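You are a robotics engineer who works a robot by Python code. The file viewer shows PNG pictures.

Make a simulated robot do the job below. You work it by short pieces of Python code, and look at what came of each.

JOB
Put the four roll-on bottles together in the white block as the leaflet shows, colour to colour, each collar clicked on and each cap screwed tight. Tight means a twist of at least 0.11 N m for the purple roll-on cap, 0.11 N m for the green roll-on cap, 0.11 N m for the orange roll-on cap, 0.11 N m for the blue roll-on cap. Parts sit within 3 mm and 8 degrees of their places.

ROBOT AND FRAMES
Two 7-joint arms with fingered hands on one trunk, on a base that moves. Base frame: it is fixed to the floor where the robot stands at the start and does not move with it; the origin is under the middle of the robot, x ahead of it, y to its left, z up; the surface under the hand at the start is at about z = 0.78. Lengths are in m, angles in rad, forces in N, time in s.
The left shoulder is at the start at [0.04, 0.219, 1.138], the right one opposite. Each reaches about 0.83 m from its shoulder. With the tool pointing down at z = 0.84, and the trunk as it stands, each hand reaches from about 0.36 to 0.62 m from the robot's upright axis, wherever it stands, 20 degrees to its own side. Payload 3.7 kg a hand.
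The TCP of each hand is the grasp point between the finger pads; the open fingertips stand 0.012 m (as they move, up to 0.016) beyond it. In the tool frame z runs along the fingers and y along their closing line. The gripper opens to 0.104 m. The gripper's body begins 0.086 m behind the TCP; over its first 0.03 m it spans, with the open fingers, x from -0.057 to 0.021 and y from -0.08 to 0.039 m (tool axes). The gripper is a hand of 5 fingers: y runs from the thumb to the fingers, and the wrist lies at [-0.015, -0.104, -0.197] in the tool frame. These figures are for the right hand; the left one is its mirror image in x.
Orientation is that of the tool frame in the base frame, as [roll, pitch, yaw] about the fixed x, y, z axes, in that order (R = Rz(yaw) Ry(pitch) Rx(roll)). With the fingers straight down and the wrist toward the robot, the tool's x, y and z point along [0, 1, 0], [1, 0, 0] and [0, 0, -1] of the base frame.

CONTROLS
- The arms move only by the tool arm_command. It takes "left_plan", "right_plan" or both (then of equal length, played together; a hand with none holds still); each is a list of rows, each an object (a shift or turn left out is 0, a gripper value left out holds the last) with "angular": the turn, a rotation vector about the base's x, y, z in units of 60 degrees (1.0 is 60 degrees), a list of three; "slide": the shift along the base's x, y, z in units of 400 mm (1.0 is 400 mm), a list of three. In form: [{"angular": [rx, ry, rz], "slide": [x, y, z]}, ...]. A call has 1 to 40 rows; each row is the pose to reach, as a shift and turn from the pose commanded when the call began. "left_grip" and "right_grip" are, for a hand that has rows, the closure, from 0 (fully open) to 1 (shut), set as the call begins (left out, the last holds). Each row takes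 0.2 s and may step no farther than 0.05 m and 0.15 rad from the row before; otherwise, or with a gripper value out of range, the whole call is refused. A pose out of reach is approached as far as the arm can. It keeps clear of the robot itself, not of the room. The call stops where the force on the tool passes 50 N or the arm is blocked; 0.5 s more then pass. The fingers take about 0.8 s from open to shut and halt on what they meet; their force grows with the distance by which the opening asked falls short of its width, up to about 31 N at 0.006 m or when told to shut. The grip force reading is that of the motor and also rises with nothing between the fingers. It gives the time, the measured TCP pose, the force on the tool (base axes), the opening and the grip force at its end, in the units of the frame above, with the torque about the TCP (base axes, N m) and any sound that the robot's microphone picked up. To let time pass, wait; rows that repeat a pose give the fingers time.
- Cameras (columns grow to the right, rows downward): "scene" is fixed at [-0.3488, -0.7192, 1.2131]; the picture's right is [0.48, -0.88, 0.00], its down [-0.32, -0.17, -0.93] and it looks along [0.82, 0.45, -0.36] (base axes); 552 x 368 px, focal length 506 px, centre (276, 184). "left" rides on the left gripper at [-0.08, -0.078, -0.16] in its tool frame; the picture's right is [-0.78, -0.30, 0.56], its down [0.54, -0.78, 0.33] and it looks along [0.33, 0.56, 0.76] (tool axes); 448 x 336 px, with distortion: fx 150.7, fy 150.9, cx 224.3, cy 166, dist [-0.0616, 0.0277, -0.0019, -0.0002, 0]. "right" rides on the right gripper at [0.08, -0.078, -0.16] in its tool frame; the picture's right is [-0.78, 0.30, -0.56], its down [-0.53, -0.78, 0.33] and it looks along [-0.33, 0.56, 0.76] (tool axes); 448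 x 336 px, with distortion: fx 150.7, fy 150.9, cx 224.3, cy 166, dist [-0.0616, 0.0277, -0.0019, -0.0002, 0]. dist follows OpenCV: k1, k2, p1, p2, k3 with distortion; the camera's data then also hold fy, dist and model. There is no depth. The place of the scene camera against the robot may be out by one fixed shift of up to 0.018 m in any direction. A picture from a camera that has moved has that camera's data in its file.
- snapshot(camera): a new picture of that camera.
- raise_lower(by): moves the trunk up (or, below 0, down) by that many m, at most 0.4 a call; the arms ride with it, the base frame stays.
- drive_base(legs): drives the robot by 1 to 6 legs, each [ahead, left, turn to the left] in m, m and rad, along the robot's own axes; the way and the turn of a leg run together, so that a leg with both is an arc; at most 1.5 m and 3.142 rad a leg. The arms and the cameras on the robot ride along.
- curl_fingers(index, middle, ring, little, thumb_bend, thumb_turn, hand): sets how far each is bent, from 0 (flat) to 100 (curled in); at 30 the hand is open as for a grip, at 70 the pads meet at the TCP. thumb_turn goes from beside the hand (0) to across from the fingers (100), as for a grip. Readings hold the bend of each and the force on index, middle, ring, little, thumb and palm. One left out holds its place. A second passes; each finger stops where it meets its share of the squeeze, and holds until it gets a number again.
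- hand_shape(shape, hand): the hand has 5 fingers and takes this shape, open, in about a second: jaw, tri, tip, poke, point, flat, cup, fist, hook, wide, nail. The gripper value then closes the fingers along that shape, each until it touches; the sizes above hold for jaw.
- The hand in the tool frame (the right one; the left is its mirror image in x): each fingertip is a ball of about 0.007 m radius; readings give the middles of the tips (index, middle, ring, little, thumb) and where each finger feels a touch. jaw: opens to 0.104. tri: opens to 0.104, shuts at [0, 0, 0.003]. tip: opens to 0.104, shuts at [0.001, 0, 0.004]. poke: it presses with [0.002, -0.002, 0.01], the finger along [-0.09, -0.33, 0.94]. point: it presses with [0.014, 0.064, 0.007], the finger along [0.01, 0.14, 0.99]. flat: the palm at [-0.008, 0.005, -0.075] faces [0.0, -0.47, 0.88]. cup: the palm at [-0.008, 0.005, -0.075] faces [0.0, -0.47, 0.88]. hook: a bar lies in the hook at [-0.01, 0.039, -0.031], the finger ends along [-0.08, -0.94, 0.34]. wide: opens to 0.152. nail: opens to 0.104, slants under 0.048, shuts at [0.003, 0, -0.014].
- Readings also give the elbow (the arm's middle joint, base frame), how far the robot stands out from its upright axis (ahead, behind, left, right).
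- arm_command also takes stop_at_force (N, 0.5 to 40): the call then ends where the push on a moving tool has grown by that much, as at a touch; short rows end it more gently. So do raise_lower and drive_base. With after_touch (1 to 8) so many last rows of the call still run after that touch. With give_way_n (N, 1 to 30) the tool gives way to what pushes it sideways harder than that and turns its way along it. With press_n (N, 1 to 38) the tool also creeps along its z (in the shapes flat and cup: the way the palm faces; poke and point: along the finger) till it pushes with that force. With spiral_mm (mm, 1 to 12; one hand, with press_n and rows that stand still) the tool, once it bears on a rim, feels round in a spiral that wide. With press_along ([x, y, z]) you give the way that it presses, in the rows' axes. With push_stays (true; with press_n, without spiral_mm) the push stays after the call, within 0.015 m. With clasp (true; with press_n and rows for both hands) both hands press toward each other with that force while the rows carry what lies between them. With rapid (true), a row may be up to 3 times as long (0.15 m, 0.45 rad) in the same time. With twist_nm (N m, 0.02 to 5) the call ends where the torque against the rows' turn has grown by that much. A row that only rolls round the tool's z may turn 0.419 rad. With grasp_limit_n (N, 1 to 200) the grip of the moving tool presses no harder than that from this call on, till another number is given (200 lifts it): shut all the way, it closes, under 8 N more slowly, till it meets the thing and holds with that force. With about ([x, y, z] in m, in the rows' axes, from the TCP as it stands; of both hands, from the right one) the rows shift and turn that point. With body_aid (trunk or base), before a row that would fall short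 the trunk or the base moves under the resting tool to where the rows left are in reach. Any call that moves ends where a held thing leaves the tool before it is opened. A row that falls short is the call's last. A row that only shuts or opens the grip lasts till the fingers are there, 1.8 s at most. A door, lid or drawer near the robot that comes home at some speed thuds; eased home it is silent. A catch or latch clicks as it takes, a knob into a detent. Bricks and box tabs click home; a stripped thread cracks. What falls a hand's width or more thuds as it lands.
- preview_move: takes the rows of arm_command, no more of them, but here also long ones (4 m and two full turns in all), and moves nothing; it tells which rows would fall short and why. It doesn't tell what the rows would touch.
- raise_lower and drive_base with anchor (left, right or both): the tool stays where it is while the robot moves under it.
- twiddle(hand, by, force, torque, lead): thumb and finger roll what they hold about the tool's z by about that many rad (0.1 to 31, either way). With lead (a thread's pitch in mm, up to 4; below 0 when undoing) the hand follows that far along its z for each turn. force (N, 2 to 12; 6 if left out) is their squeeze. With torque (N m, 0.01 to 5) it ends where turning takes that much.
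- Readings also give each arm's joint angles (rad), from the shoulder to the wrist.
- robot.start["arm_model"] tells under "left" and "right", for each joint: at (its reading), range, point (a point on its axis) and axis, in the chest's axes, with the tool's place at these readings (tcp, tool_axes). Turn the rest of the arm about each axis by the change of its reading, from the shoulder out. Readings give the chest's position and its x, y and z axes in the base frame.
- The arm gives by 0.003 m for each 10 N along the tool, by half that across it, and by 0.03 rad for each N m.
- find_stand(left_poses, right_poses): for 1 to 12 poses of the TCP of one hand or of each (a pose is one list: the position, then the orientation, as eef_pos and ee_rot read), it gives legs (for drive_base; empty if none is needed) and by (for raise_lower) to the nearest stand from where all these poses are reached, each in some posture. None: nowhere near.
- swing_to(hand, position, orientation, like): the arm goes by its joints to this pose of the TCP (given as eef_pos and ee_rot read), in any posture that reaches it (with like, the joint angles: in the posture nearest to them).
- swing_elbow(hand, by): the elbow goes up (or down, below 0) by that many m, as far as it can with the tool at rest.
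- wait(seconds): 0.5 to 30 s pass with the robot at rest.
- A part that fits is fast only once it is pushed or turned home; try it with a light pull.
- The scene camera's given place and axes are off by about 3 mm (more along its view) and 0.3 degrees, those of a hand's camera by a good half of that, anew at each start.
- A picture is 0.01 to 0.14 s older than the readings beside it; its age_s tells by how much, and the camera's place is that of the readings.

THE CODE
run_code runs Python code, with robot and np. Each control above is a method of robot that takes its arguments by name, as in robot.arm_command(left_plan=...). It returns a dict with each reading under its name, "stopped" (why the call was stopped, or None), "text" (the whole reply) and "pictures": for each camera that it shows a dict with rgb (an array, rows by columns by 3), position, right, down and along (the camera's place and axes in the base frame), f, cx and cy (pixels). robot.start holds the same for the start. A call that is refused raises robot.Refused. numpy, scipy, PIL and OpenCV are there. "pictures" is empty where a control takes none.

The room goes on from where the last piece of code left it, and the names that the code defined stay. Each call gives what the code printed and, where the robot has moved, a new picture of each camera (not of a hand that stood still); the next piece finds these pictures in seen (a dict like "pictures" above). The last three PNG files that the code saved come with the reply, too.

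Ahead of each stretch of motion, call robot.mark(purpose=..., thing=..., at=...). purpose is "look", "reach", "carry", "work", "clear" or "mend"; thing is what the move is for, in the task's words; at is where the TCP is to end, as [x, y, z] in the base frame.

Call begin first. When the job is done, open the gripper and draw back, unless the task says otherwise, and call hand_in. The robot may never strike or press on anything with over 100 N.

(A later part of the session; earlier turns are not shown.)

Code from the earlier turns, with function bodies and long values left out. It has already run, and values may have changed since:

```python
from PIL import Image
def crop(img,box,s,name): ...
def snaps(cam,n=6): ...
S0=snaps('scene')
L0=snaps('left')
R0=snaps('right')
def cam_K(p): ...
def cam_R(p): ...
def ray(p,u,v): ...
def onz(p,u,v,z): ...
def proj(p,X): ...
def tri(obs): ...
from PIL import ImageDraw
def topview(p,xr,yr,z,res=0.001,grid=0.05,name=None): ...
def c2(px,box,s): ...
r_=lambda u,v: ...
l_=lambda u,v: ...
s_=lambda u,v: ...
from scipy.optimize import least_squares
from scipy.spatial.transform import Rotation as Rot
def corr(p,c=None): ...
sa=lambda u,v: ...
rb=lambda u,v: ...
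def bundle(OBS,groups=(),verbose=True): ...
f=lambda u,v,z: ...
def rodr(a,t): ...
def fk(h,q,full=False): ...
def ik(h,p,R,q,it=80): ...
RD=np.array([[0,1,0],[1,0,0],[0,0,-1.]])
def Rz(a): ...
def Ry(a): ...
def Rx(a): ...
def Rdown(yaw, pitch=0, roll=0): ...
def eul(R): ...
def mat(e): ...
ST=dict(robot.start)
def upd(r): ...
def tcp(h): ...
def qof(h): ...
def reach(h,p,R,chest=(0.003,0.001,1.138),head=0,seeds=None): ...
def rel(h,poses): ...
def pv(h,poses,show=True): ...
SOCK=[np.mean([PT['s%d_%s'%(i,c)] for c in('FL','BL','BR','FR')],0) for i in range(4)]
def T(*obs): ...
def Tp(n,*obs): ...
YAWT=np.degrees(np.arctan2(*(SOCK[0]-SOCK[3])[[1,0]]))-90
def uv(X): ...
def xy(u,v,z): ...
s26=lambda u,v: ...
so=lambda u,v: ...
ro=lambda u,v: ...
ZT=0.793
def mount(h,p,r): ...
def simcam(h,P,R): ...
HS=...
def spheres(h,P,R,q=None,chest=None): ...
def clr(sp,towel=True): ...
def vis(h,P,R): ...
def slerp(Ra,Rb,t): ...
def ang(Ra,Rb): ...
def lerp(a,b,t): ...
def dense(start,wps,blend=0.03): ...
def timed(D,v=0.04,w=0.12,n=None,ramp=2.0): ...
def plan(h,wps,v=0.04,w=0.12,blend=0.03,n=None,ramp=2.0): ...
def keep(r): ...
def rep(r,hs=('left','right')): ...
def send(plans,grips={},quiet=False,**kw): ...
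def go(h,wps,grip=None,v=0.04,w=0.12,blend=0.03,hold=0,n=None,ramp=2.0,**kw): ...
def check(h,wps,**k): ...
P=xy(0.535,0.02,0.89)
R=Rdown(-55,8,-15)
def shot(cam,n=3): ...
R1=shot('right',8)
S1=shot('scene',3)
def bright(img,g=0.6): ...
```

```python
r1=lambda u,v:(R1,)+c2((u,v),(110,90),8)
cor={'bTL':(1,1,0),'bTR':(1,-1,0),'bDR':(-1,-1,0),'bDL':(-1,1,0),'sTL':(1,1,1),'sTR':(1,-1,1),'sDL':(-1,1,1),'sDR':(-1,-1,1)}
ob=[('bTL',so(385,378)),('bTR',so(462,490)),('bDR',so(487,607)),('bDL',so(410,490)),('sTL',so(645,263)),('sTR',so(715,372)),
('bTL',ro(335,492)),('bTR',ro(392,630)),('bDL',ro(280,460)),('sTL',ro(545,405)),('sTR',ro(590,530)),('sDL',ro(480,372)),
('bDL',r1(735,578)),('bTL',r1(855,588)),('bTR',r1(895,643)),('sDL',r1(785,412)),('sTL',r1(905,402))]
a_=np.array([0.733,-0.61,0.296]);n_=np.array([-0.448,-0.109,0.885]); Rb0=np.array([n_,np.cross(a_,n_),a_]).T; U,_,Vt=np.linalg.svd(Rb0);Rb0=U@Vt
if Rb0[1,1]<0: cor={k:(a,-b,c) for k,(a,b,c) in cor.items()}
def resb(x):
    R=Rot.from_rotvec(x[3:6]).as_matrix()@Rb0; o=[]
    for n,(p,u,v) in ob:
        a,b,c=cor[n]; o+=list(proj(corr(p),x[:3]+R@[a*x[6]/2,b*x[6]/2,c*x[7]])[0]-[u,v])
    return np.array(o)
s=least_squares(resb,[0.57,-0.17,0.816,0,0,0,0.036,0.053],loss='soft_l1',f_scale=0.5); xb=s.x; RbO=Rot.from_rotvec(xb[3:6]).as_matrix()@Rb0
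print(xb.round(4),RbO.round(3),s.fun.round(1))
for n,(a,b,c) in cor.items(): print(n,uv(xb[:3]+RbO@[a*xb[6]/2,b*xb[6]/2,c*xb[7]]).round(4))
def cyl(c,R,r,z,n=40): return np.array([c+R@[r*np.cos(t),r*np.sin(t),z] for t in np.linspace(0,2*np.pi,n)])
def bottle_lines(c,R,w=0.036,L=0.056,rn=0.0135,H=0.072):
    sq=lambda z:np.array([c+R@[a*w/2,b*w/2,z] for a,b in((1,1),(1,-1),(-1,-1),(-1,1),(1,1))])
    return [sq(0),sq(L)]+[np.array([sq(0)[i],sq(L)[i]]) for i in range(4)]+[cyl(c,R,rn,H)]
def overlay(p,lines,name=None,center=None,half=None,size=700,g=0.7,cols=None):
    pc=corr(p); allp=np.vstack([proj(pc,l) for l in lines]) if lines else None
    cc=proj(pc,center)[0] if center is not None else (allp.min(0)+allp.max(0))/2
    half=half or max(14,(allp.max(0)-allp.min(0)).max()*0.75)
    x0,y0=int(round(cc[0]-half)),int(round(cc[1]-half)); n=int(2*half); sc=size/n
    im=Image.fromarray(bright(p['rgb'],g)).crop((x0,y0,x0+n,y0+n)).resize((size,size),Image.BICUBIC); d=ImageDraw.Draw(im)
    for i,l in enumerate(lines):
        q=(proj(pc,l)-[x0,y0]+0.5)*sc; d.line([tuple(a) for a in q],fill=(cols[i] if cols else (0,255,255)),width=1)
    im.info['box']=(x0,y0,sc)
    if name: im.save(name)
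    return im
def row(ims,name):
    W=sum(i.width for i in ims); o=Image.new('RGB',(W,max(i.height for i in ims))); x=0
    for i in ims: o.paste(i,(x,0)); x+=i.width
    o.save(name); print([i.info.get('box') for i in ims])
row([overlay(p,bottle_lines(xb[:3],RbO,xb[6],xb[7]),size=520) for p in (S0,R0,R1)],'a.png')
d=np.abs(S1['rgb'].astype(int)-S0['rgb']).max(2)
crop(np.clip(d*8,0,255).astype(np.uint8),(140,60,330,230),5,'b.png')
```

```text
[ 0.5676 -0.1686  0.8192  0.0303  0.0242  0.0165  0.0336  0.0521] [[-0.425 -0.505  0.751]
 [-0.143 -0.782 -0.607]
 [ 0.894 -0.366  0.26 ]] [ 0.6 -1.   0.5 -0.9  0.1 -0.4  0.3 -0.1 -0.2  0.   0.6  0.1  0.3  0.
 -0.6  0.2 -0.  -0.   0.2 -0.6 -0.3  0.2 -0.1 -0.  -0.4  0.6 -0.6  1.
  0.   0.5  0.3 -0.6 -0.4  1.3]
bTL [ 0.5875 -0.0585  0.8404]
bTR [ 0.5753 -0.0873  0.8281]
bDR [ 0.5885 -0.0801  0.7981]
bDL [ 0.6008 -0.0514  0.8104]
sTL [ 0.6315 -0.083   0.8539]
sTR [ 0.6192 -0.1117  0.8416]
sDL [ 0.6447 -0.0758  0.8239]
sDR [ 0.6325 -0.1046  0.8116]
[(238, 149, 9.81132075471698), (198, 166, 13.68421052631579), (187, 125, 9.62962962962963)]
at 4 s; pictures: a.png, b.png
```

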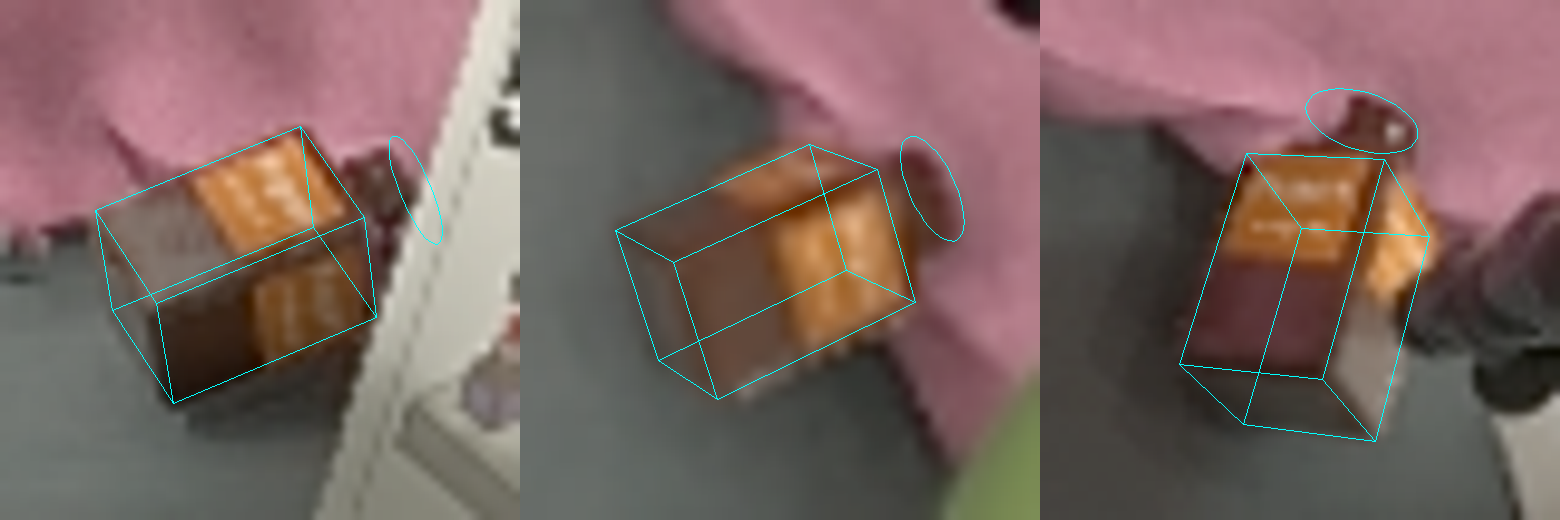

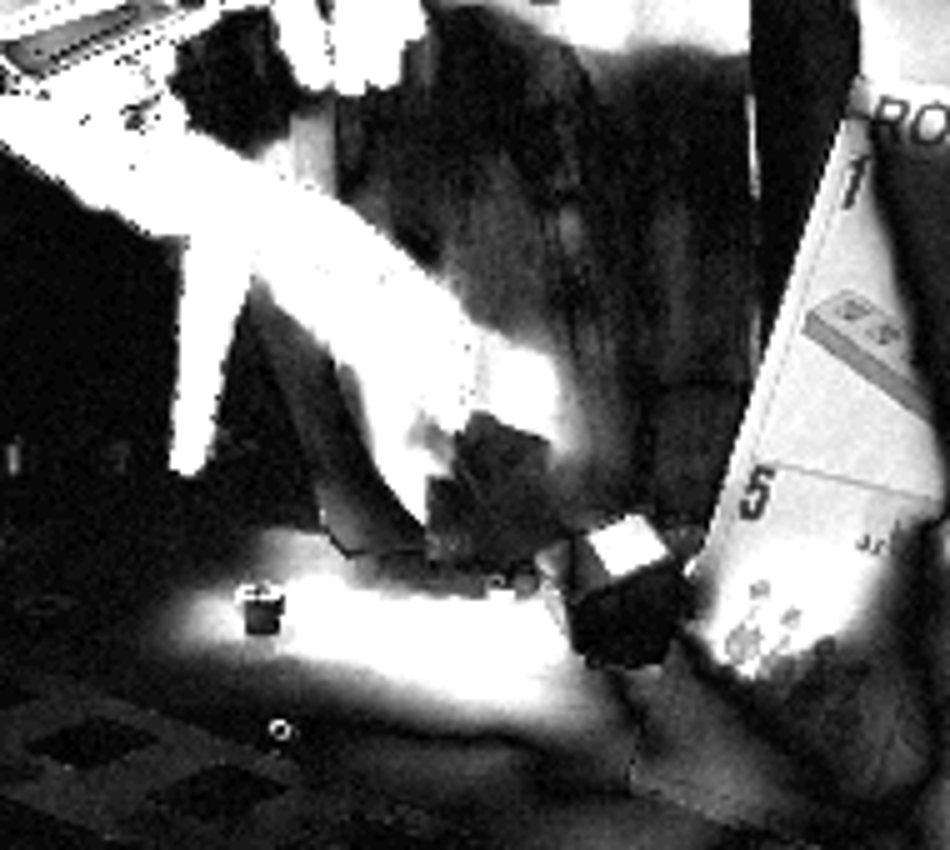

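```python
def orth(y,z):
    z=np.array(z,float);z/=np.linalg.norm(z);y=np.array(y,float);y-=z*(y@z);y/=np.linalg.norm(y);return np.array([np.cross(y,z),y,z]).T
aO=RbO[:,2];nO=RbO[:,0];cO=RbO[:,1]; cenO=xb[:3]+aO*0.027
for beta in (10,0,-10,-20):
    b=np.radians(beta); R=orth(-cO,-nO*np.cos(b)+aO*np.sin(b)); P=cenO+0.005*nO
    print('beta',beta); check('right',[(P-0.07*R[:,2],R),(P,R)])
def pvp(h,P,R):
    r=robot.preview_move(**{h+'_plan':rel(h,[(P+[0,0,0.08],R),(P,R)])}); return r['text'].split('\n')[0][:230]
s=SOCK[2]+[0,0,0.015]
for h in ('right','left'):
    for yaw in (YAWT,YAWT+90,YAWT-90):
        for roll in (-45,45):
            print(h,'socket',round(yaw),roll,pvp(h,s,Rdown(yaw,0,roll)))
```

```text
beta 10
19 rows; right hand would fall short: row 13, 14, 15, 16, 17, 18, 19 (row 13: joint 3, 5 at its end (1 is at the shoulder); short by 0.009 m and 0.122 rad; another posture of the arm reaches the last pose; with body_aid the robot looks for a place from which the rows are in reach)
  worst clearance (np.float64(-0.009), 'towel', 1) q end [ 1.04  0.95 -1.42  1.69 -2.5   0.27 -2.97]
beta 0
20 rows; every row is in reach
  worst clearance (np.float64(-0.014), 'towel', 5) q end [ 1.53  0.89 -2.07  1.57 -2.83 -0.03 -2.23]
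beta -10
20 rows; every row is in reach
  worst clearance (np.float64(-0.02777620037822956), 'leaf', 11) q end [ 1.68  0.78 -2.32  1.43 -2.68 -0.31 -2.14]
beta -20
21 rows; every row is in reach
  worst clearance (np.float64(-0.04472570680782503), 'leaf', 11) q end [ 1.66  0.71 -2.36  1.24 -2.8  -0.56 -1.87]
right socket -10 -45 every row is in reach
right socket -10 45 right hand would fall short: row 1, 2 (row 1: joint 4 at its end (1 is at the shoulder); short by 0.078 m and 0.436 rad; another posture of the arm reaches the last pose; with body_aid the robot looks for a place from which the ro
right socket 80 -45 right hand would fall short: row 1, 2 (row 1: joint 4 at its end (1 is at the shoulder); short by 0.088 m and 0.873 rad; the last pose is in reach with the trunk moved by 0.05 m; with body_aid the robot looks for a place from whic
right socket 80 45 right hand would fall short: row 1, 2 (row 1: joint 7 at its end (1 is at the shoulder); short by 0.044 m and 0.489 rad; another posture of the arm reaches the last pose; with body_aid the robot looks for a place from which the ro
right socket -100 -45 every row is in reach
right socket -100 45 every row is in reach
left socket -10 -45 every row is in reach
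left socket -10 45 left hand would fall short: row 1, 2 (row 1: the arm would meet the other arm; short by 0.292 m and 0.419 rad; no clear posture reaches the last pose from here; it does with the base -0.141 m ahead and -0.141 to the left; it does 
left socket 80 -45 left hand would fall short: row 1, 2 (row 1: joint 6, 7 at its end (1 is at the shoulder); short by 0.218 m and 0.628 rad; no clear posture reaches the last pose from here; it does with the base 0.0 m ahead and -0.1 to the left an
left socket 80 45 left hand would fall short: row 1, 2 (row 1: the arm would meet the other arm; short by 0.315 m and 0.89 rad; no clear posture reaches the last pose from here; it does with the base 0.141 m ahead and -0.141 to the left; with body_
left socket -100 -45 left hand would fall short: row 1, 2 (row 1: the arm would meet the other arm; short by 0.303 m and 1.03 rad; the last pose is in reach with the trunk moved by 0.05 m; with body_aid the robot looks for a place from which the rows 
left socket -100 45 every row is in reach
at 4 s; pictures: scene
```

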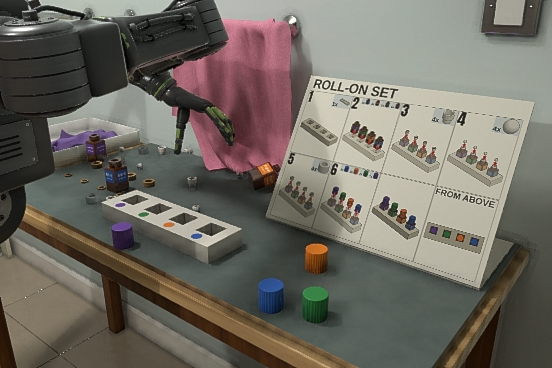

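```python
robot.mark(purpose='reach',thing='orange bottle',at=(cenO+0.005*nO).tolist())
r=upd(robot.hand_shape(shape='tri',hand='right')); rep(r,['right']); print(r['right_fingertips'],r['right_bend'])
for beta,dy in ((0,0),(4,0),(4,-8),(0,-10),(8,-10)):
    b=np.radians(beta); R=Rz(dy)@orth(-cO,-nO*np.cos(b)+aO*np.sin(b)); P=cenO+0.005*nO
    print('beta',beta,dy); check('right',[(P-0.07*R[:,2],R),(P,R)])
    for PP in (P,P-0.07*R[:,2]):
        q,e=reach('right',PP,R); print('   ',clr(spheres('right',PP,R,q),towel=False), [round(uv(c)[0]+r_,3) for c,r_ in spheres('right',PP,R)])
```

```text
t 5.3 stopped: None
  right pos [0.5311, -0.0715, 0.8949] rot [3.0, 0.262, 0.61] F [-0.2, 0.0, -0.5] T [-0.03, -0.05, 0.0] w 0.1018 gf 0.0 ff [0.1, 0.0, 0.0, 0.0, 0.0, 0.0] q [1.66, -0.0, -1.94, 1.24, -1.9, 1.88, -1.1]
[[0.009, 0.0573, 0.0033], [-0.0093, 0.059, 0.0039], [-0.0256, -0.0081, -0.052], [-0.0369, -0.0085, -0.0573], [0.0002, -0.059, 0.002]] [31.0, 30.0, 93.0, 93.0, 30.0, 97.0]
beta 0 0
20 rows; every row is in reach
  worst clearance (np.float64(-0.014), 'towel', 5) q end [ 1.53  0.89 -2.07  1.57 -2.83 -0.03 -2.23]
    (np.float64(-0.007406526333992823), 'leaf', 11) [np.float64(0.635), np.float64(0.663), np.float64(0.667), np.float64(0.597), np.float64(0.625), np.float64(0.663), np.float64(0.587), np.float64(0.608), np.float64(0.639), np.float64(0.584), np.float64(0.613), np.float64(0.584), np.float64(0.561), np.float64(0.48), np.float64(0.514)]
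    (np.float64(0.020863149354441432), 'leaf', 6) [np.float64(0.608), np.float64(0.636), np.float64(0.64), np.float64(0.569), np.float64(0.597), np.float64(0.635), np.float64(0.559), np.float64(0.581), np.float64(0.611), np.float64(0.556), np.float64(0.585), np.float64(0.556), np.float64(0.533), np.float64(0.452), np.float64(0.486)]
beta 4 0
20 rows; every row is in reach
  worst clearance (np.float64(-0.014), 'towel', 5) q end [ 1.44  0.92 -1.94  1.62 -2.83  0.07 -2.34]
    (np.float64(0.0004774798170856659), 'leaf', 11) [np.float64(0.636), np.float64(0.662), np.float64(0.665), np.float64(0.597), np.float64(0.623), np.float64(0.659), np.float64(0.585), np.float64(0.603), np.float64(0.633), np.float64(0.579), np.float64(0.606), np.float64(0.574), np.float64(0.549), np.float64(0.473), np.float64(0.505)]
    (np.float64(0.02602092271769766), 'leaf', 6) [np.float64(0.604), np.float64(0.631), np.float64(0.633), np.float64(0.565), np.float64(0.591), np.float64(0.627), np.float64(0.553), np.float64(0.572), np.float64(0.601), np.float64(0.547), np.float64(0.574), np.float64(0.543), np.float64(0.517), np.float64(0.441), np.float64(0.474)]
beta 4 -8
18 rows; every row is in reach
  worst clearance (np.float64(-0.014), 'towel', 5) q end [ 1.28  0.94 -1.73  1.7  -2.83  0.29 -2.37]
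    (np.float64(0.005019879830898808), 'table', 3) [np.float64(0.643), np.float64(0.667), np.float64(0.668), np.float64(0.59), np.float64(0.629), np.float64(0.662), np.float64(0.577), np.float64(0.605), np.float64(0.631), np.float64(0.572), np.float64(0.6), np.float64(0.563), np.float64(0.532), np.float64(0.467), np.float64(0.496)]
    (np.float64(0.03868286932518397), 'leaf', 6) [np.float64(0.61), np.float64(0.634), np.float64(0.635), np.float64(0.557), np.float64(0.596), np.float64(0.629), np.float64(0.544), np.float64(0.571), np.float64(0.598), np.float64(0.539), np.float64(0.567), np.float64(0.53), np.float64(0.499), np.float64(0.433), np.float64(0.463)]
beta 0 -10
18 rows; every row is in reach
  worst clearance (np.float64(-0.014), 'towel', 5) q end [ 1.38  0.92 -1.85  1.67 -2.83  0.24 -2.25]
    (np.float64(0.004979253981570295), 'table', 3) [np.float64(0.645), np.float64(0.669), np.float64(0.671), np.float64(0.588), np.float64(0.633), np.float64(0.666), np.float64(0.578), np.float64(0.609), np.float64(0.636), np.float64(0.575), np.float64(0.605), np.float64(0.568), np.float64(0.538), np.float64(0.471), np.float64(0.501)]
    (np.float64(0.03597289325312214), 'leaf', 6) [np.float64(0.615), np.float64(0.639), np.float64(0.641), np.float64(0.558), np.float64(0.603), np.float64(0.636), np.float64(0.548), np.float64(0.58), np.float64(0.606), np.float64(0.545), np.float64(0.575), np.float64(0.538), np.float64(0.509), np.float64(0.441), np.float64(0.471)]
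beta 8 -10
18 rows; right hand would fall short: row 13, 14, 15, 16, 17 (row 13: joint 5 at its end (1 is at the shoulder); short by 0.007 m and 0.105 rad; another posture of the arm reaches the last pose; with body_aid the robot looks for a place from which the rows are in reach)
  worst clearance (np.float64(-0.014), 'towel', 5) q end [ 0.8   0.88 -1.09  1.75 -2.67  0.51 -2.88]
    (np.float64(0.0050690148622322215), 'table', 3) [np.float64(0.645), np.float64(0.667), np.float64(0.666), np.float64(0.588), np.float64(0.629), np.float64(0.66), np.float64(0.574), np.float64(0.601), np.float64(0.625), np.float64(0.566), np.float64(0.593), np.float64(0.552), np.float64(0.518), np.float64(0.461), np.float64(0.488)]
    (np.float64(0.043611880767100084), 'leaf', 3) [np.float64(0.608), np.float64(0.631), np.float64(0.629), np.float64(0.552), np.float64(0.592), np.float64(0.623), np.float64(0.537), np.float64(0.564), np.float64(0.589), np.float64(0.529), np.float64(0.556), np.float64(0.515), np.float64(0.481), np.float64(0.424), np.float64(0.451)]
at 5 s; pictures: scene
```

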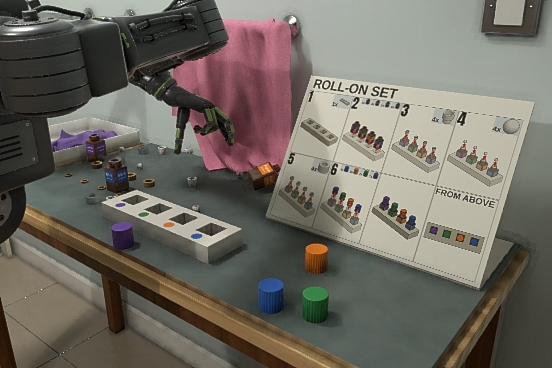

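```python
HS_jaw=list(HS)
def setHS(w):
    global HS
    y=w/2+0.007
    HS=[((0.009,y,0.003),0.009),((-0.009,y,0.003),0.009),((-0.035,-0.005,-0.052),0.012),((0,-y,0.002),0.009),((0.005,0.03+y/2,-0.04),0.014),((-0.012,0.03+y/2,-0.04),0.014),((0,-0.025-y/2,-0.04),0.014),((-0.04,0.025,-0.045),0.016)]+HS_jaw[7:]
setHS(0.062)
Pg=xb[:3]+aO*0.022+0.005*nO
for a in ((45,20,-20),(40,18,-20),(35,18,-20),(40,15,-25),(45,15,-25),(42,18,-28)):
    R=Rdown(*a); print(a,'misalign',np.degrees(np.arccos(R[:,1]@-cO)).round(1)); check('right',[(Pg-0.07*R[:,2],R),(Pg,R)])
    q,e=reach('right',Pg,R); sp=spheres('right',Pg,R,q); print('   ',clr(sp[4:],towel=False), max(round(uv(c)[0]+r_,3) for c,r_ in sp))
```

```text
(45, 20, -20) misalign 5.4
19 rows; every row is in reach
  worst clearance (np.float64(0.003201411682216229), 'towel', 7) q end [ 1.42  0.91 -1.9   1.7  -2.83  0.26 -2.32]
    (np.float64(0.017089146149887123), 'leaf', 8) 0.642
(40, 18, -20) misalign 11.2
18 rows; every row is in reach
  worst clearance (np.float64(0.002495767376613847), 'towel', 7) q end [ 1.43  0.89 -1.89  1.73 -2.83  0.41 -2.26]
    (np.float64(0.028164611992593305), 'leaf', 8) 0.643
(35, 18, -20) misalign 15.6
17 rows; every row is in reach
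  worst clearance (np.float64(0.0012693545588252728), 'towel', 1) q end [ 1.32  0.89 -1.76  1.76 -2.83  0.55 -2.29]
    (np.float64(0.03664682247191929), 'leaf', 8) 0.644
(40, 15, -25) misalign 12.9
18 rows; every row is in reach
  worst clearance (np.float64(0.0032055562268277302), 'towel', 1) q end [ 1.43  0.86 -1.89  1.76 -2.83  0.54 -2.32]
    (np.float64(0.04066590647551582), 'leaf', 8) 0.642
(45, 15, -25) misalign 9.6
19 rows; every row is in reach
  worst clearance (np.float64(0.004796238559811053), 'towel', 7) q end [ 1.5   0.86 -1.99  1.74 -2.83  0.41 -2.32]
    (np.float64(0.03230821461779797), 'leaf', 8) 0.64
(42, 18, -28) misalign 8.3
18 rows; every row is in reach
  worst clearance (np.float64(0.005501863567028429), 'towel', 1) q end [ 0.87  0.87 -1.17  1.77 -2.69  0.6  -2.93]
    (np.float64(0.037736402913034706), 'leaf', 8) 0.639
at 5 s; pictures: scene
```

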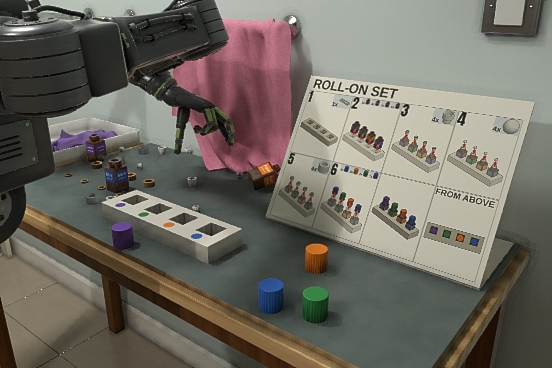

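```python
Rg=Rdown(43,17,-24); Ppre=Pg-0.055*Rg[:,2]
check('right',[(Ppre,Rg),(Pg,Rg)])
robot.mark(purpose='reach',thing='orange bottle',at=Pg.tolist())
r=go('right',[(Ppre,Rg)],grip=0.38,w=0.14,hold=1)
print(r['right_fingertips'])
R2=shot('right'); S2=shot('scene',2)
def tips(h,r=None):
    P,R=tcp(h); return np.array([P+R@np.array(t) for t in ST[h+'_fingertips']])
def ball_lines(c,r,p):
    o=np.array(corr(p)['position']); z=(c-o)/np.linalg.norm(c-o); R=orth(np.cross(z,[0.3,0.2,1]),z); return cyl(c,R,r,0)
def tip_lines(h,p,idx=(0,1,4)): return [ball_lines(tips(h)[i],0.007,p) for i in idx]
row([overlay(p,bottle_lines(xb[:3],RbO,xb[6],xb[7])+tip_lines('right',p),size=750) for p in (S2,R2)],'a.png')
```

```text
18 rows; every row is in reach
  worst clearance (np.float64(0.0050094606863595546), 'towel', 1) q end [ 1.41  0.89 -1.87  1.74 -2.83  0.43 -2.36]
t 8.8 stopped: None
  right pos [0.5548, -0.1805, 0.875] rot [2.848, 0.422, 2.323] F [0.5, 0.4, 0.1] T [0.01, -0.02, 0.01] w 0.0639 gf 0.0 ff [0.0, 0.0, 0.0, 0.0, 0.0, 0.0] q [1.66, 0.94, -2.06, 1.92, -2.81, 0.5, -2.26]
  > right joints allow a turn about the tool's z of: [0.175, -0.349]
[[0.0088, 0.0389, 0.0036], [-0.0081, 0.0411, 0.0042], [-0.0254, -0.0071, -0.055], [-0.0359, -0.008, -0.0616], [0.0006, -0.0398, 0.0027]]
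[(228, 134, 11.363636363636363), (157, 147, 7.281553398058253)]
at 9 s; pictures: scene, right, a.png
```

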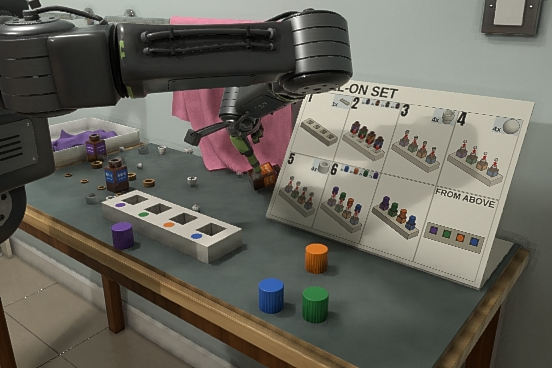

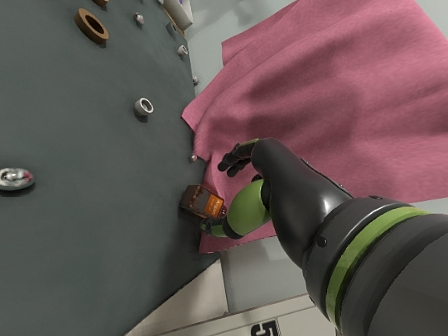

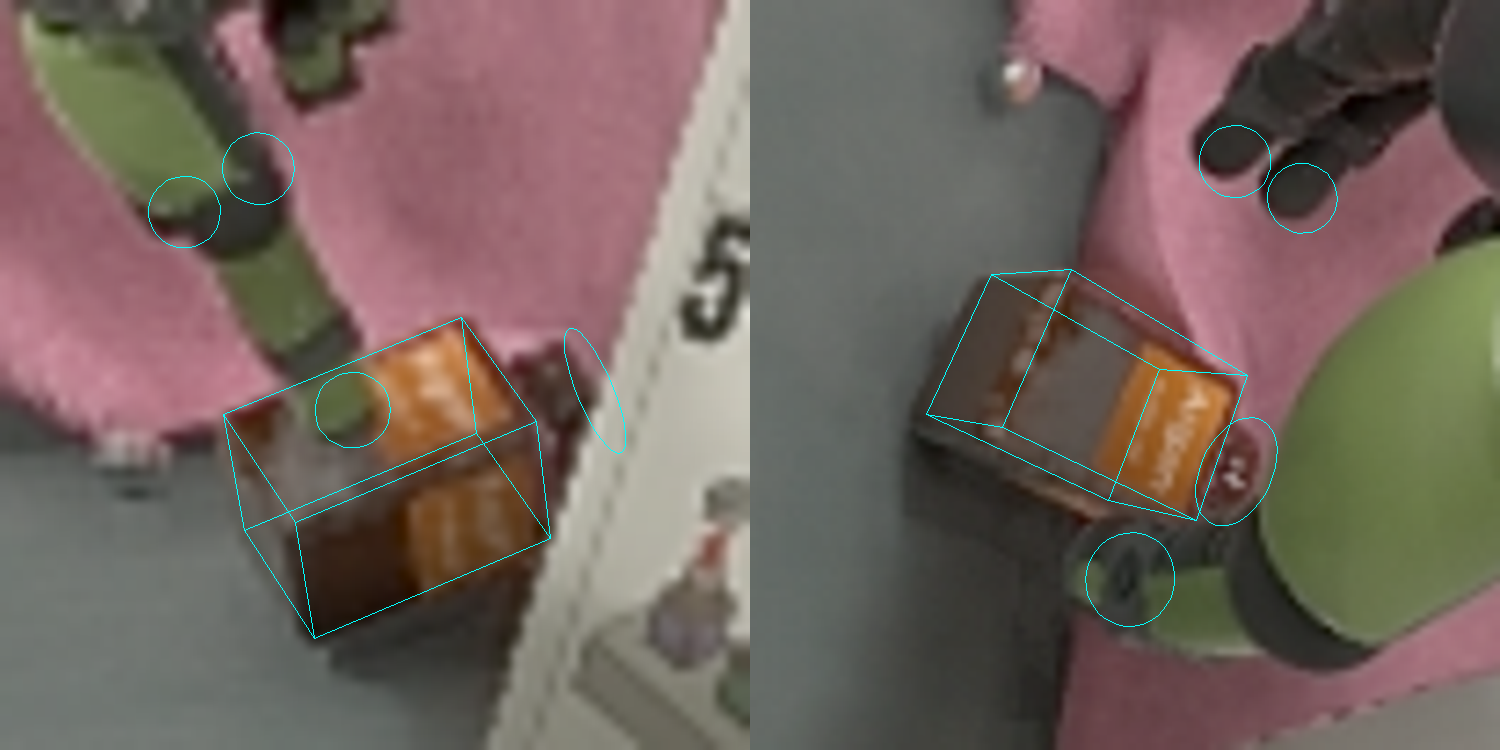

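```python
crop(bright(R2['rgb'],0.6),(110,0,340,336),4,'a.png')
q,e=reach('right',Pg,Rg)
pts=fk('right',q,True)[2]+np.array(ST['chest position'])
for i in (3,5,6):
    u,v,z=uv(pts[i]); print(i,uv(pts[i]).round(3),'dist to leaf plane',((0.496-u)*0.87+(z-0.795)*0.492).round(3))
print(ST['right_elbow'],ST['chest position'])
```

```text
3 [ 0.325 -0.403  1.099] dist to leaf plane 0.298
5 [ 0.468 -0.175  0.981] dist to leaf plane 0.116
6 [ 0.506 -0.148  0.952] dist to leaf plane 0.069
[0.2424, -0.4652, 1.1469] [0.0024, 0.0015, 1.1393]
at 9 s; pictures: a.png
```

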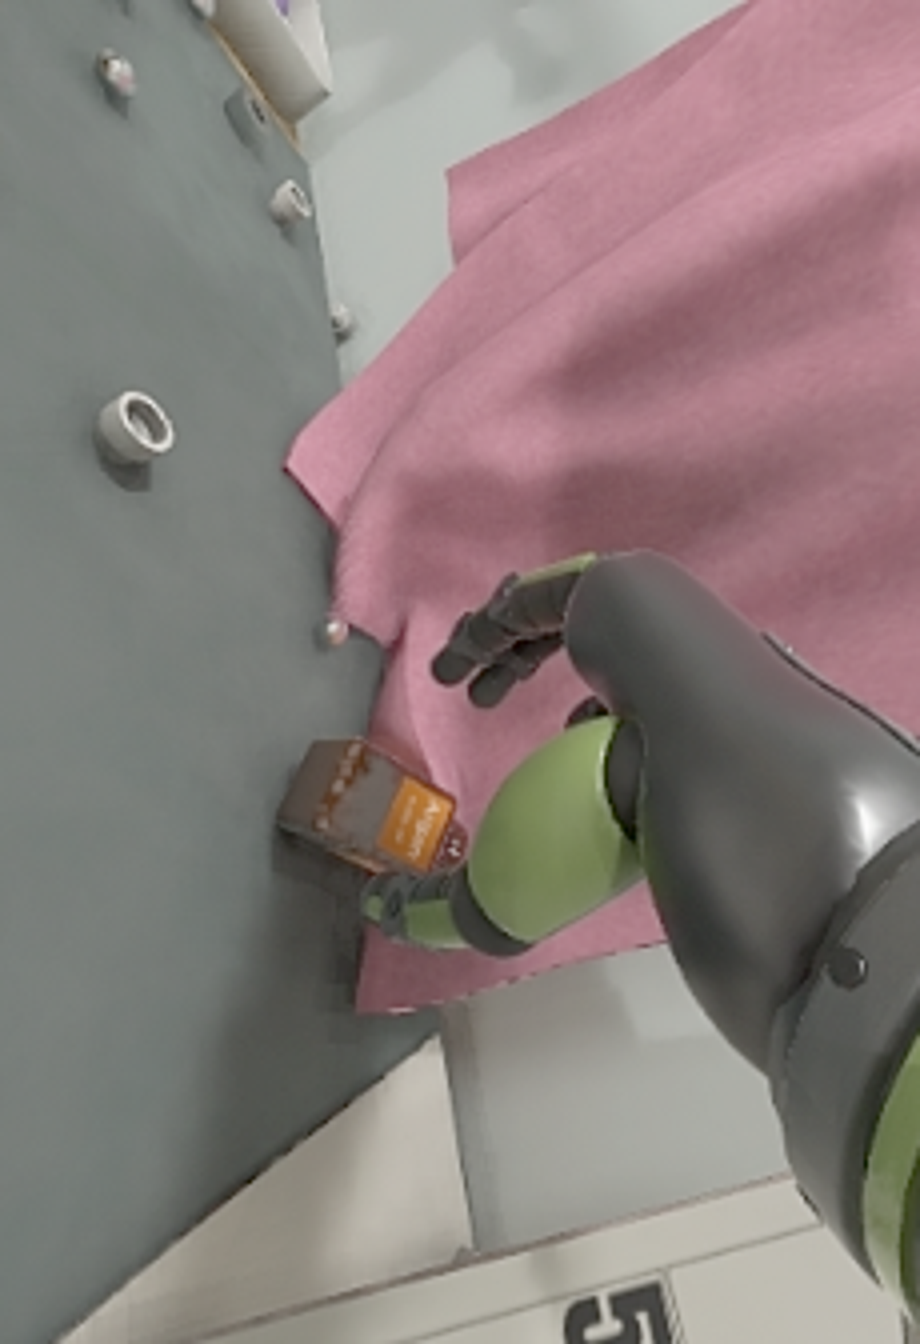

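```python
r=go('right',[(Pg,Rg)],v=0.02,stop_at_force=5)
if not r['stopped']:
    r=send({'right':[tcp('right')]},{'right':1.0},grasp_limit_n=12)
    print(r['right_fingertips'])
R3=shot('right'); S3=shot('scene',2)
row([overlay(p,bottle_lines(xb[:3],RbO,xb[6],xb[7])+tip_lines('right',p),size=750) for p in (S3,R3)],'a.png')
```

```text
t 11.4 stopped: None
  right pos [0.5821, -0.1811, 0.8301] rot [2.851, 0.417, 2.322] F [-0.1, -0.2, -0.3] T [-0.02, 0.01, 0.0] w 0.0639 gf 0.1 ff [0.1, 0.0, 0.0, 0.0, 0.0, 0.0] q [1.37, 0.89, -1.82, 1.75, -2.79, 0.45, -2.43]
  > right joints allow a turn about the tool's z of: [0.175, -0.524]
t 13.1 stopped: None
  right pos [0.582, -0.1815, 0.8301] rot [2.849, 0.418, 2.322] F [0.06, 0.05, 0.1] T [0.0, -0.01, 0.03] w 0.0327 gf 12.2 ff [4.4, 4.0, 0.0, 0.0, 8.5, 0.1] q [1.37, 0.89, -1.82, 1.75, -2.79, 0.45, -2.43]
  > right_touch: [[0.0077, 0.0172, 0.0053], [-0.0088, 0.0181, 0.0051], -, -, [-0.0002, -0.0208, 0.0017]]
  > right joints allow a turn about the tool's z of: [0.175, -0.524]
[[0.0092, 0.0223, 0.0041], [-0.0097, 0.0228, 0.0044], [-0.0253, -0.0066, -0.0577], [-0.0361, -0.0079, -0.0646], [0.0, -0.0265, 0.003]]
[(238, 149, 14.150943396226415), (178, 154, 8.928571428571429)]
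at 13 s; pictures: scene, right, a.png
```

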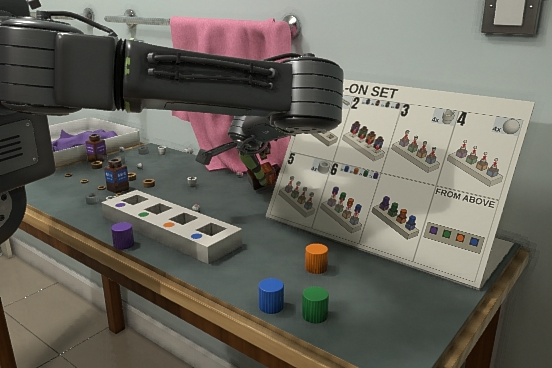

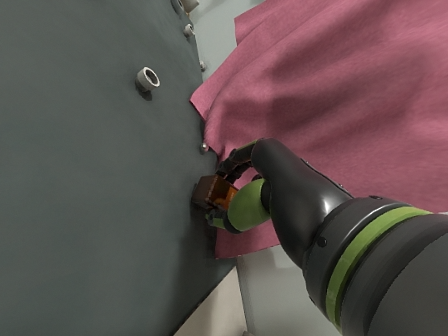

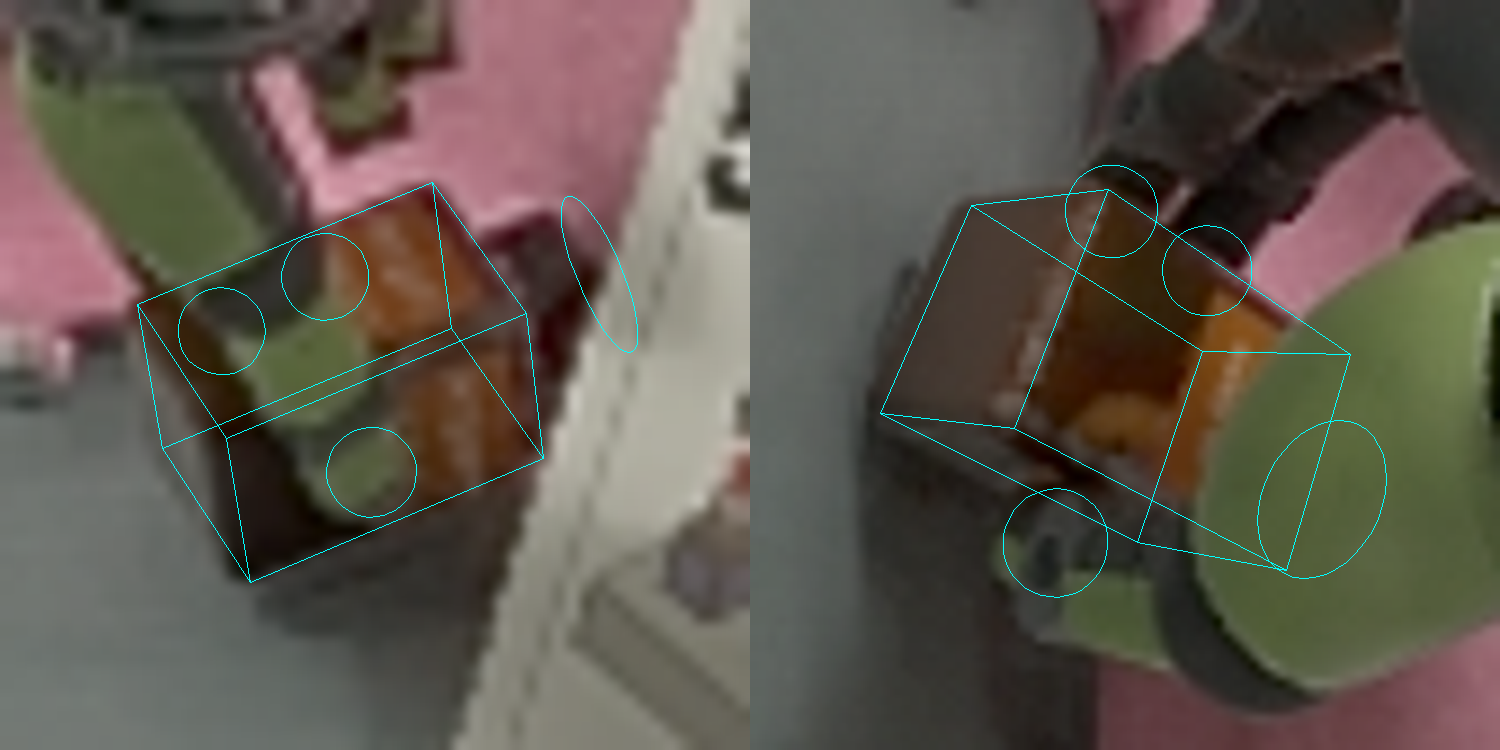

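```python
P,R=tcp('right'); inh=(R.T@(xb[:3]-P),R.T@RbO); print(inh[0].round(4),inh[1].round(2))
U_,V_=xy(1,0,0),xy(0,1,0); Zup=np.array([0,0,1.])
Rb_t=np.array([Zup,np.cross(-V_,Zup),-V_]).T
Rt=Rb_t@inh[1].T; bot=xy(0.525,-0.015,ZT+0.018); Pt=bot-Rt@inh[0]
print(Pt,Rot.from_matrix(Rt@RD.T).as_euler('xyz',degrees=True))
W=[(P-0.025*aO+[-0.01,0,0.03],R),(Pt+[0,0,0.045],Rt),(Pt+[0,0,0.012],Rt)]
check('right',W)
robot.mark(purpose='carry',thing='orange bottle',at=Pt.tolist())
r=go('right',W,v=0.03,w=0.12,hold=2)
R4=shot('right'); S4=shot('scene',2)
P,R=tcp('right')
row([overlay(p,bottle_lines(P+R@inh[0],R@inh[1],xb[6],xb[7])+tip_lines('right',p),size=750) for p in (S4,R4)],'a.png')
crop(bright(R4['rgb'],0.6),(110,60,340,260),6,'b.png')
crop(bright(S4['rgb'],0.7),(160,100,320,220),8,'c.png')
```

```text
[ 0.022  -0.0023  0.0015] [[-0.19 -0.06 -0.98]
 [-0.13 -0.99  0.09]
 [-0.97  0.15  0.18]]
[ 0.51223091 -0.12568861  0.81643741] [-11.24257825   7.70515928 -14.75794156]
14 rows; every row is in reach
  worst clearance (np.float64(0.012446691004311852), 'towel', 7) q end [ 1.36  0.48 -1.61  1.68 -2.31  1.58 -1.72]
t 16.4 stopped: None
  right pos [0.5123, -0.1252, 0.8275] rot [-3.008, 0.192, 1.334] F [0.06, -0.35, -0.14] T [-0.05, -0.12, 0.26] w 0.0302 gf 12.0 ff [4.6, 9.1, 0.1, 0.0, 13.5, 0.0] q [1.35, 0.49, -1.6, 1.69, -2.32, 1.58, -1.71]
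  > right_touch: [[0.0072, 0.0142, 0.0046], [-0.009, 0.0191, 0.0038], -, -, [-0.0044, -0.0233, 0.0018]]
  > right joints allow a turn about the tool's z of: [1.92, -1.047]
[(199, 158, 14.705882352941176), (177, 157, 8.928571428571429)]
at 19 s; pictures: scene, right, a.png, b.png, c.png
```

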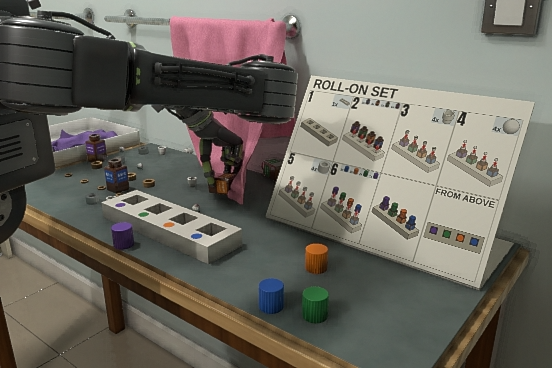

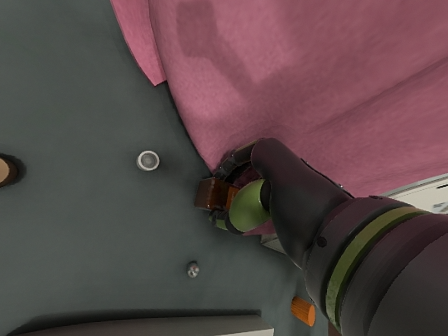

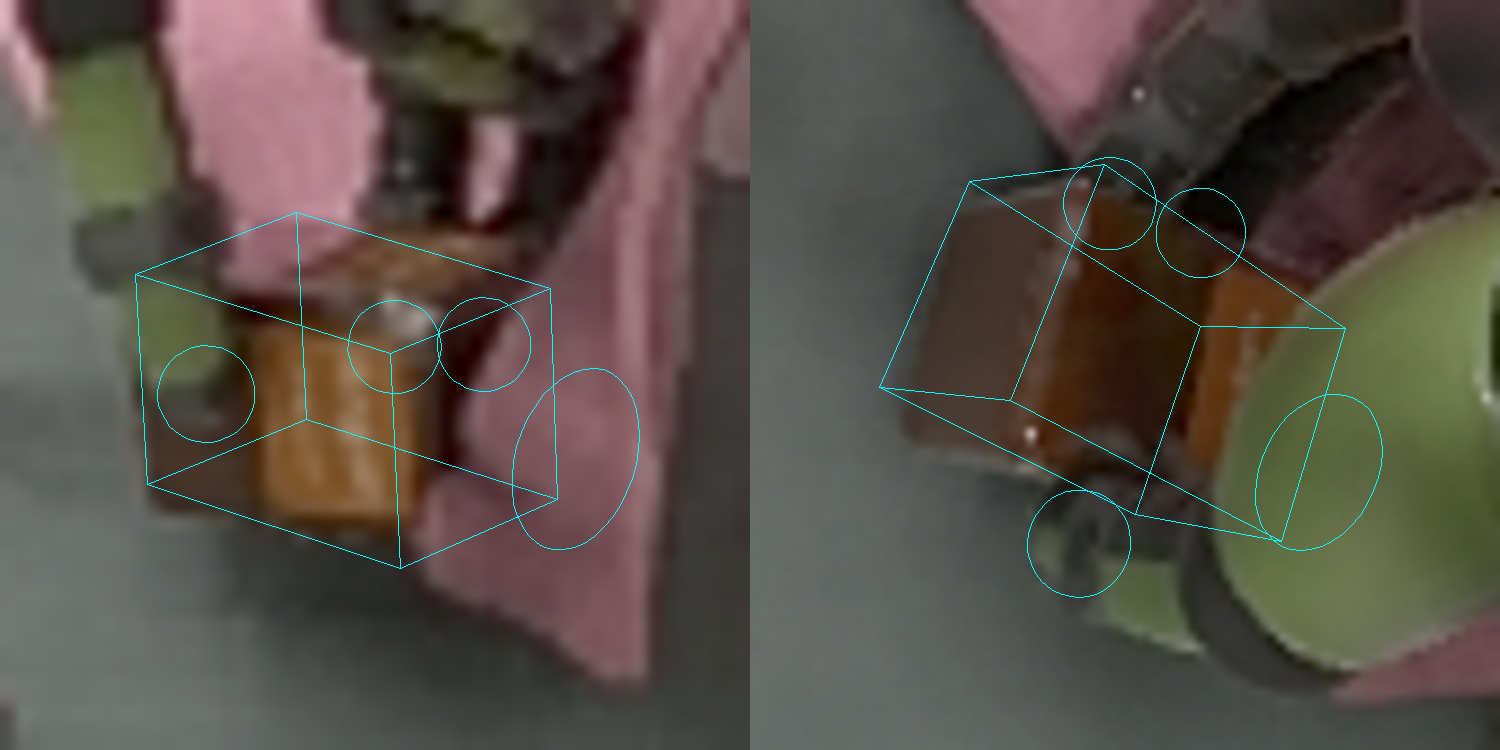

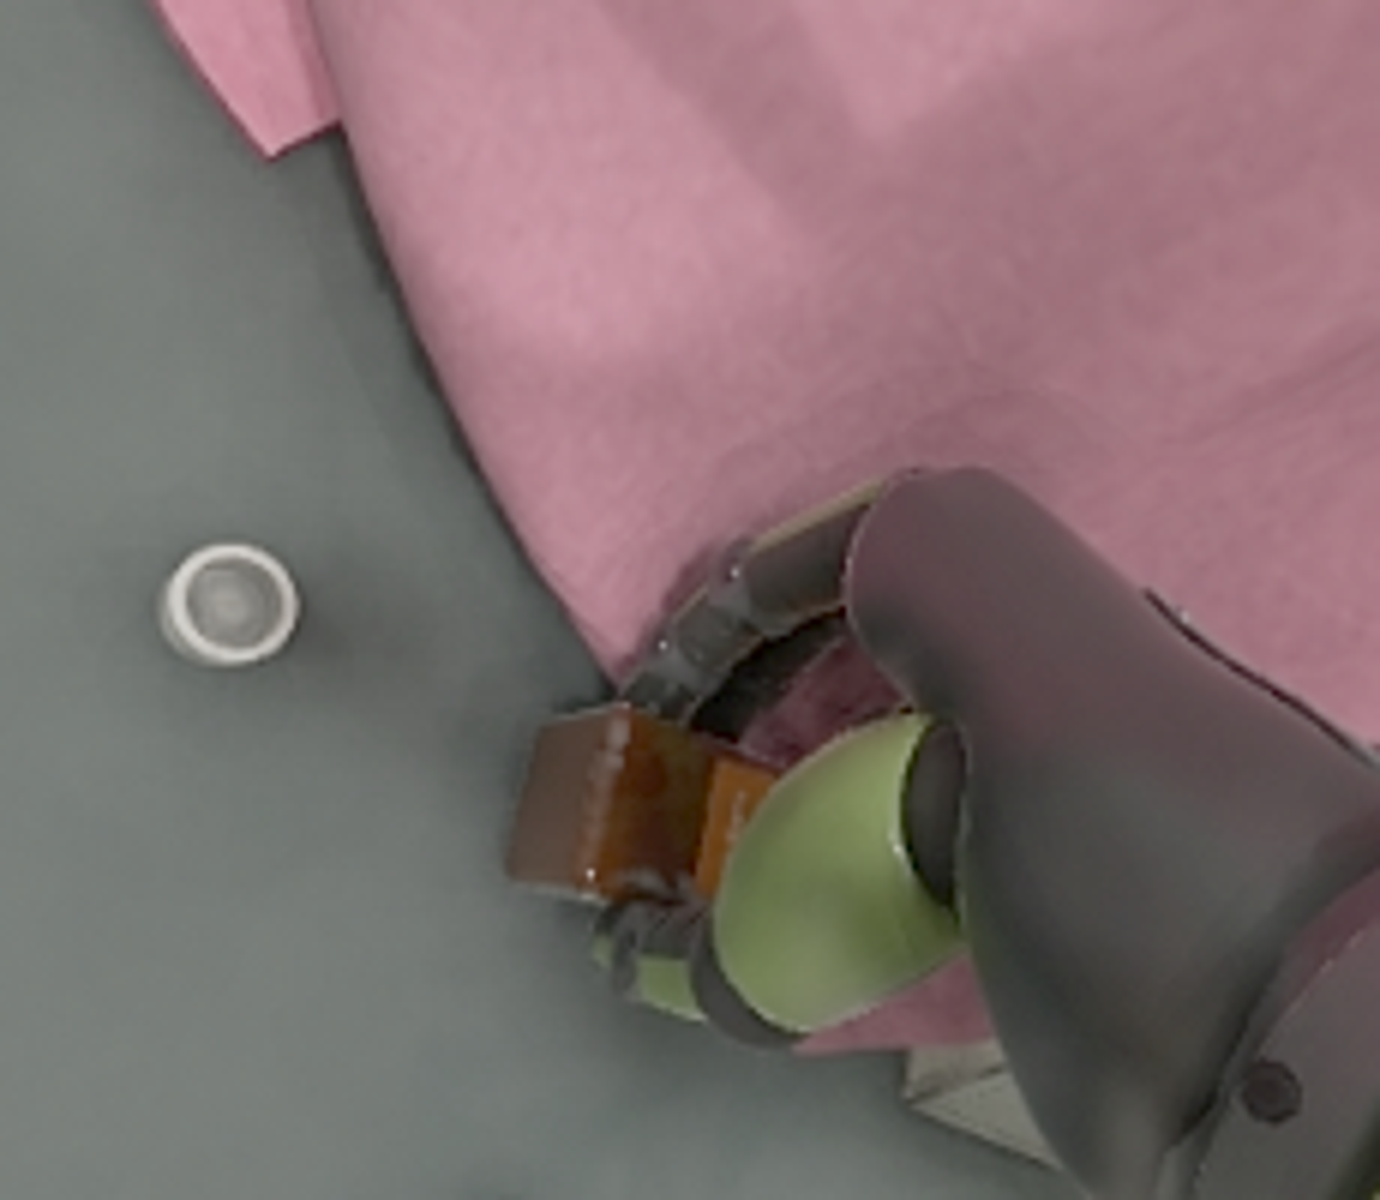

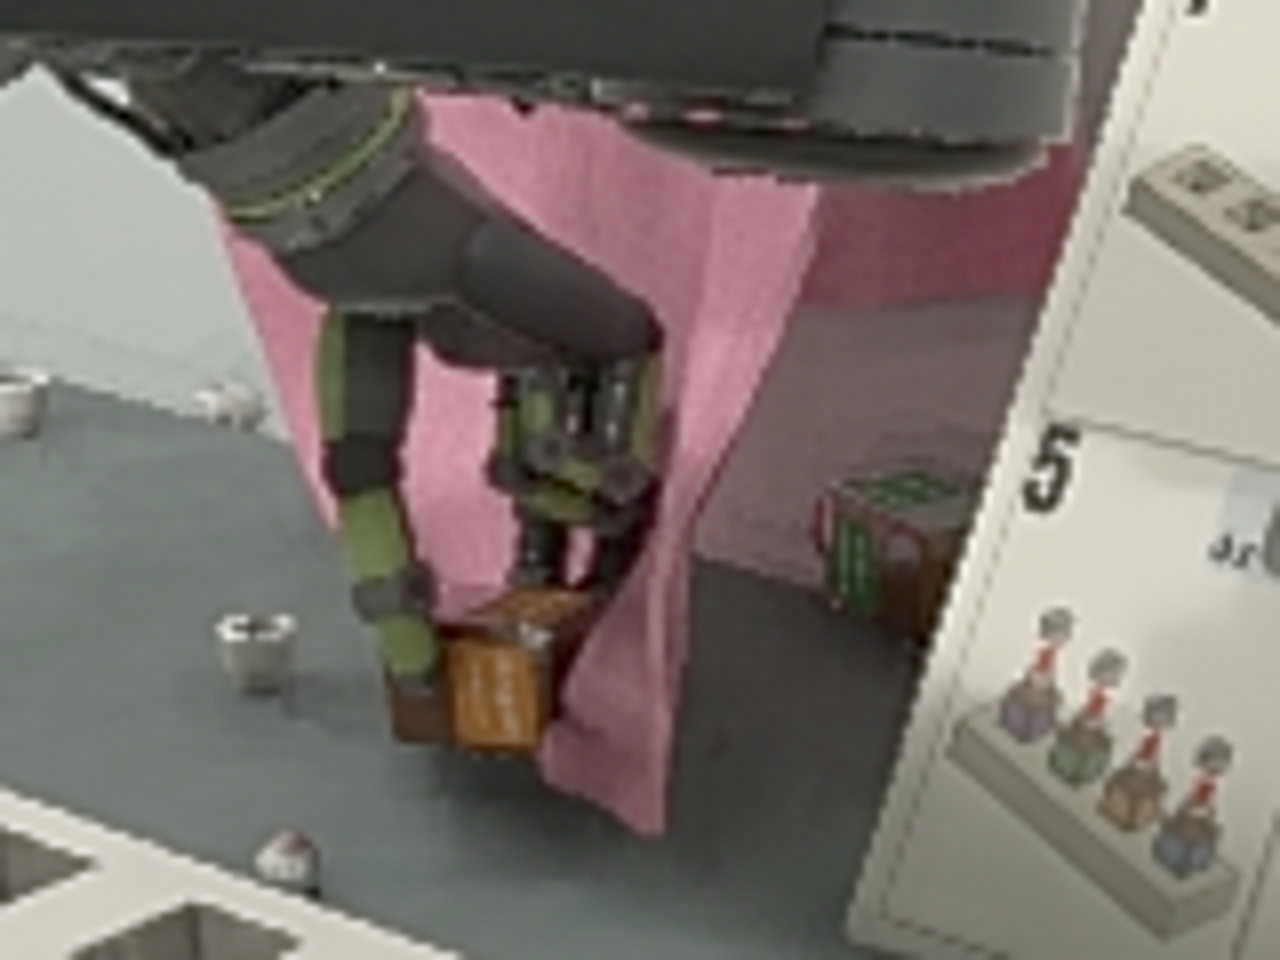

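```python
S4=shot('scene',8)
crop(bright(S4['rgb'],0.55),(245,145,295,190),24,'a.png')
crop(bright(S4['rgb'],0.7),(90,0,340,220),5.5,'b.png')
L4=shot('left',6)
crop(bright(L4['rgb'],0.7),(248,0,448,170),6,'c.png')
```

```text
at 20 s; pictures: a.png, b.png, c.png
```

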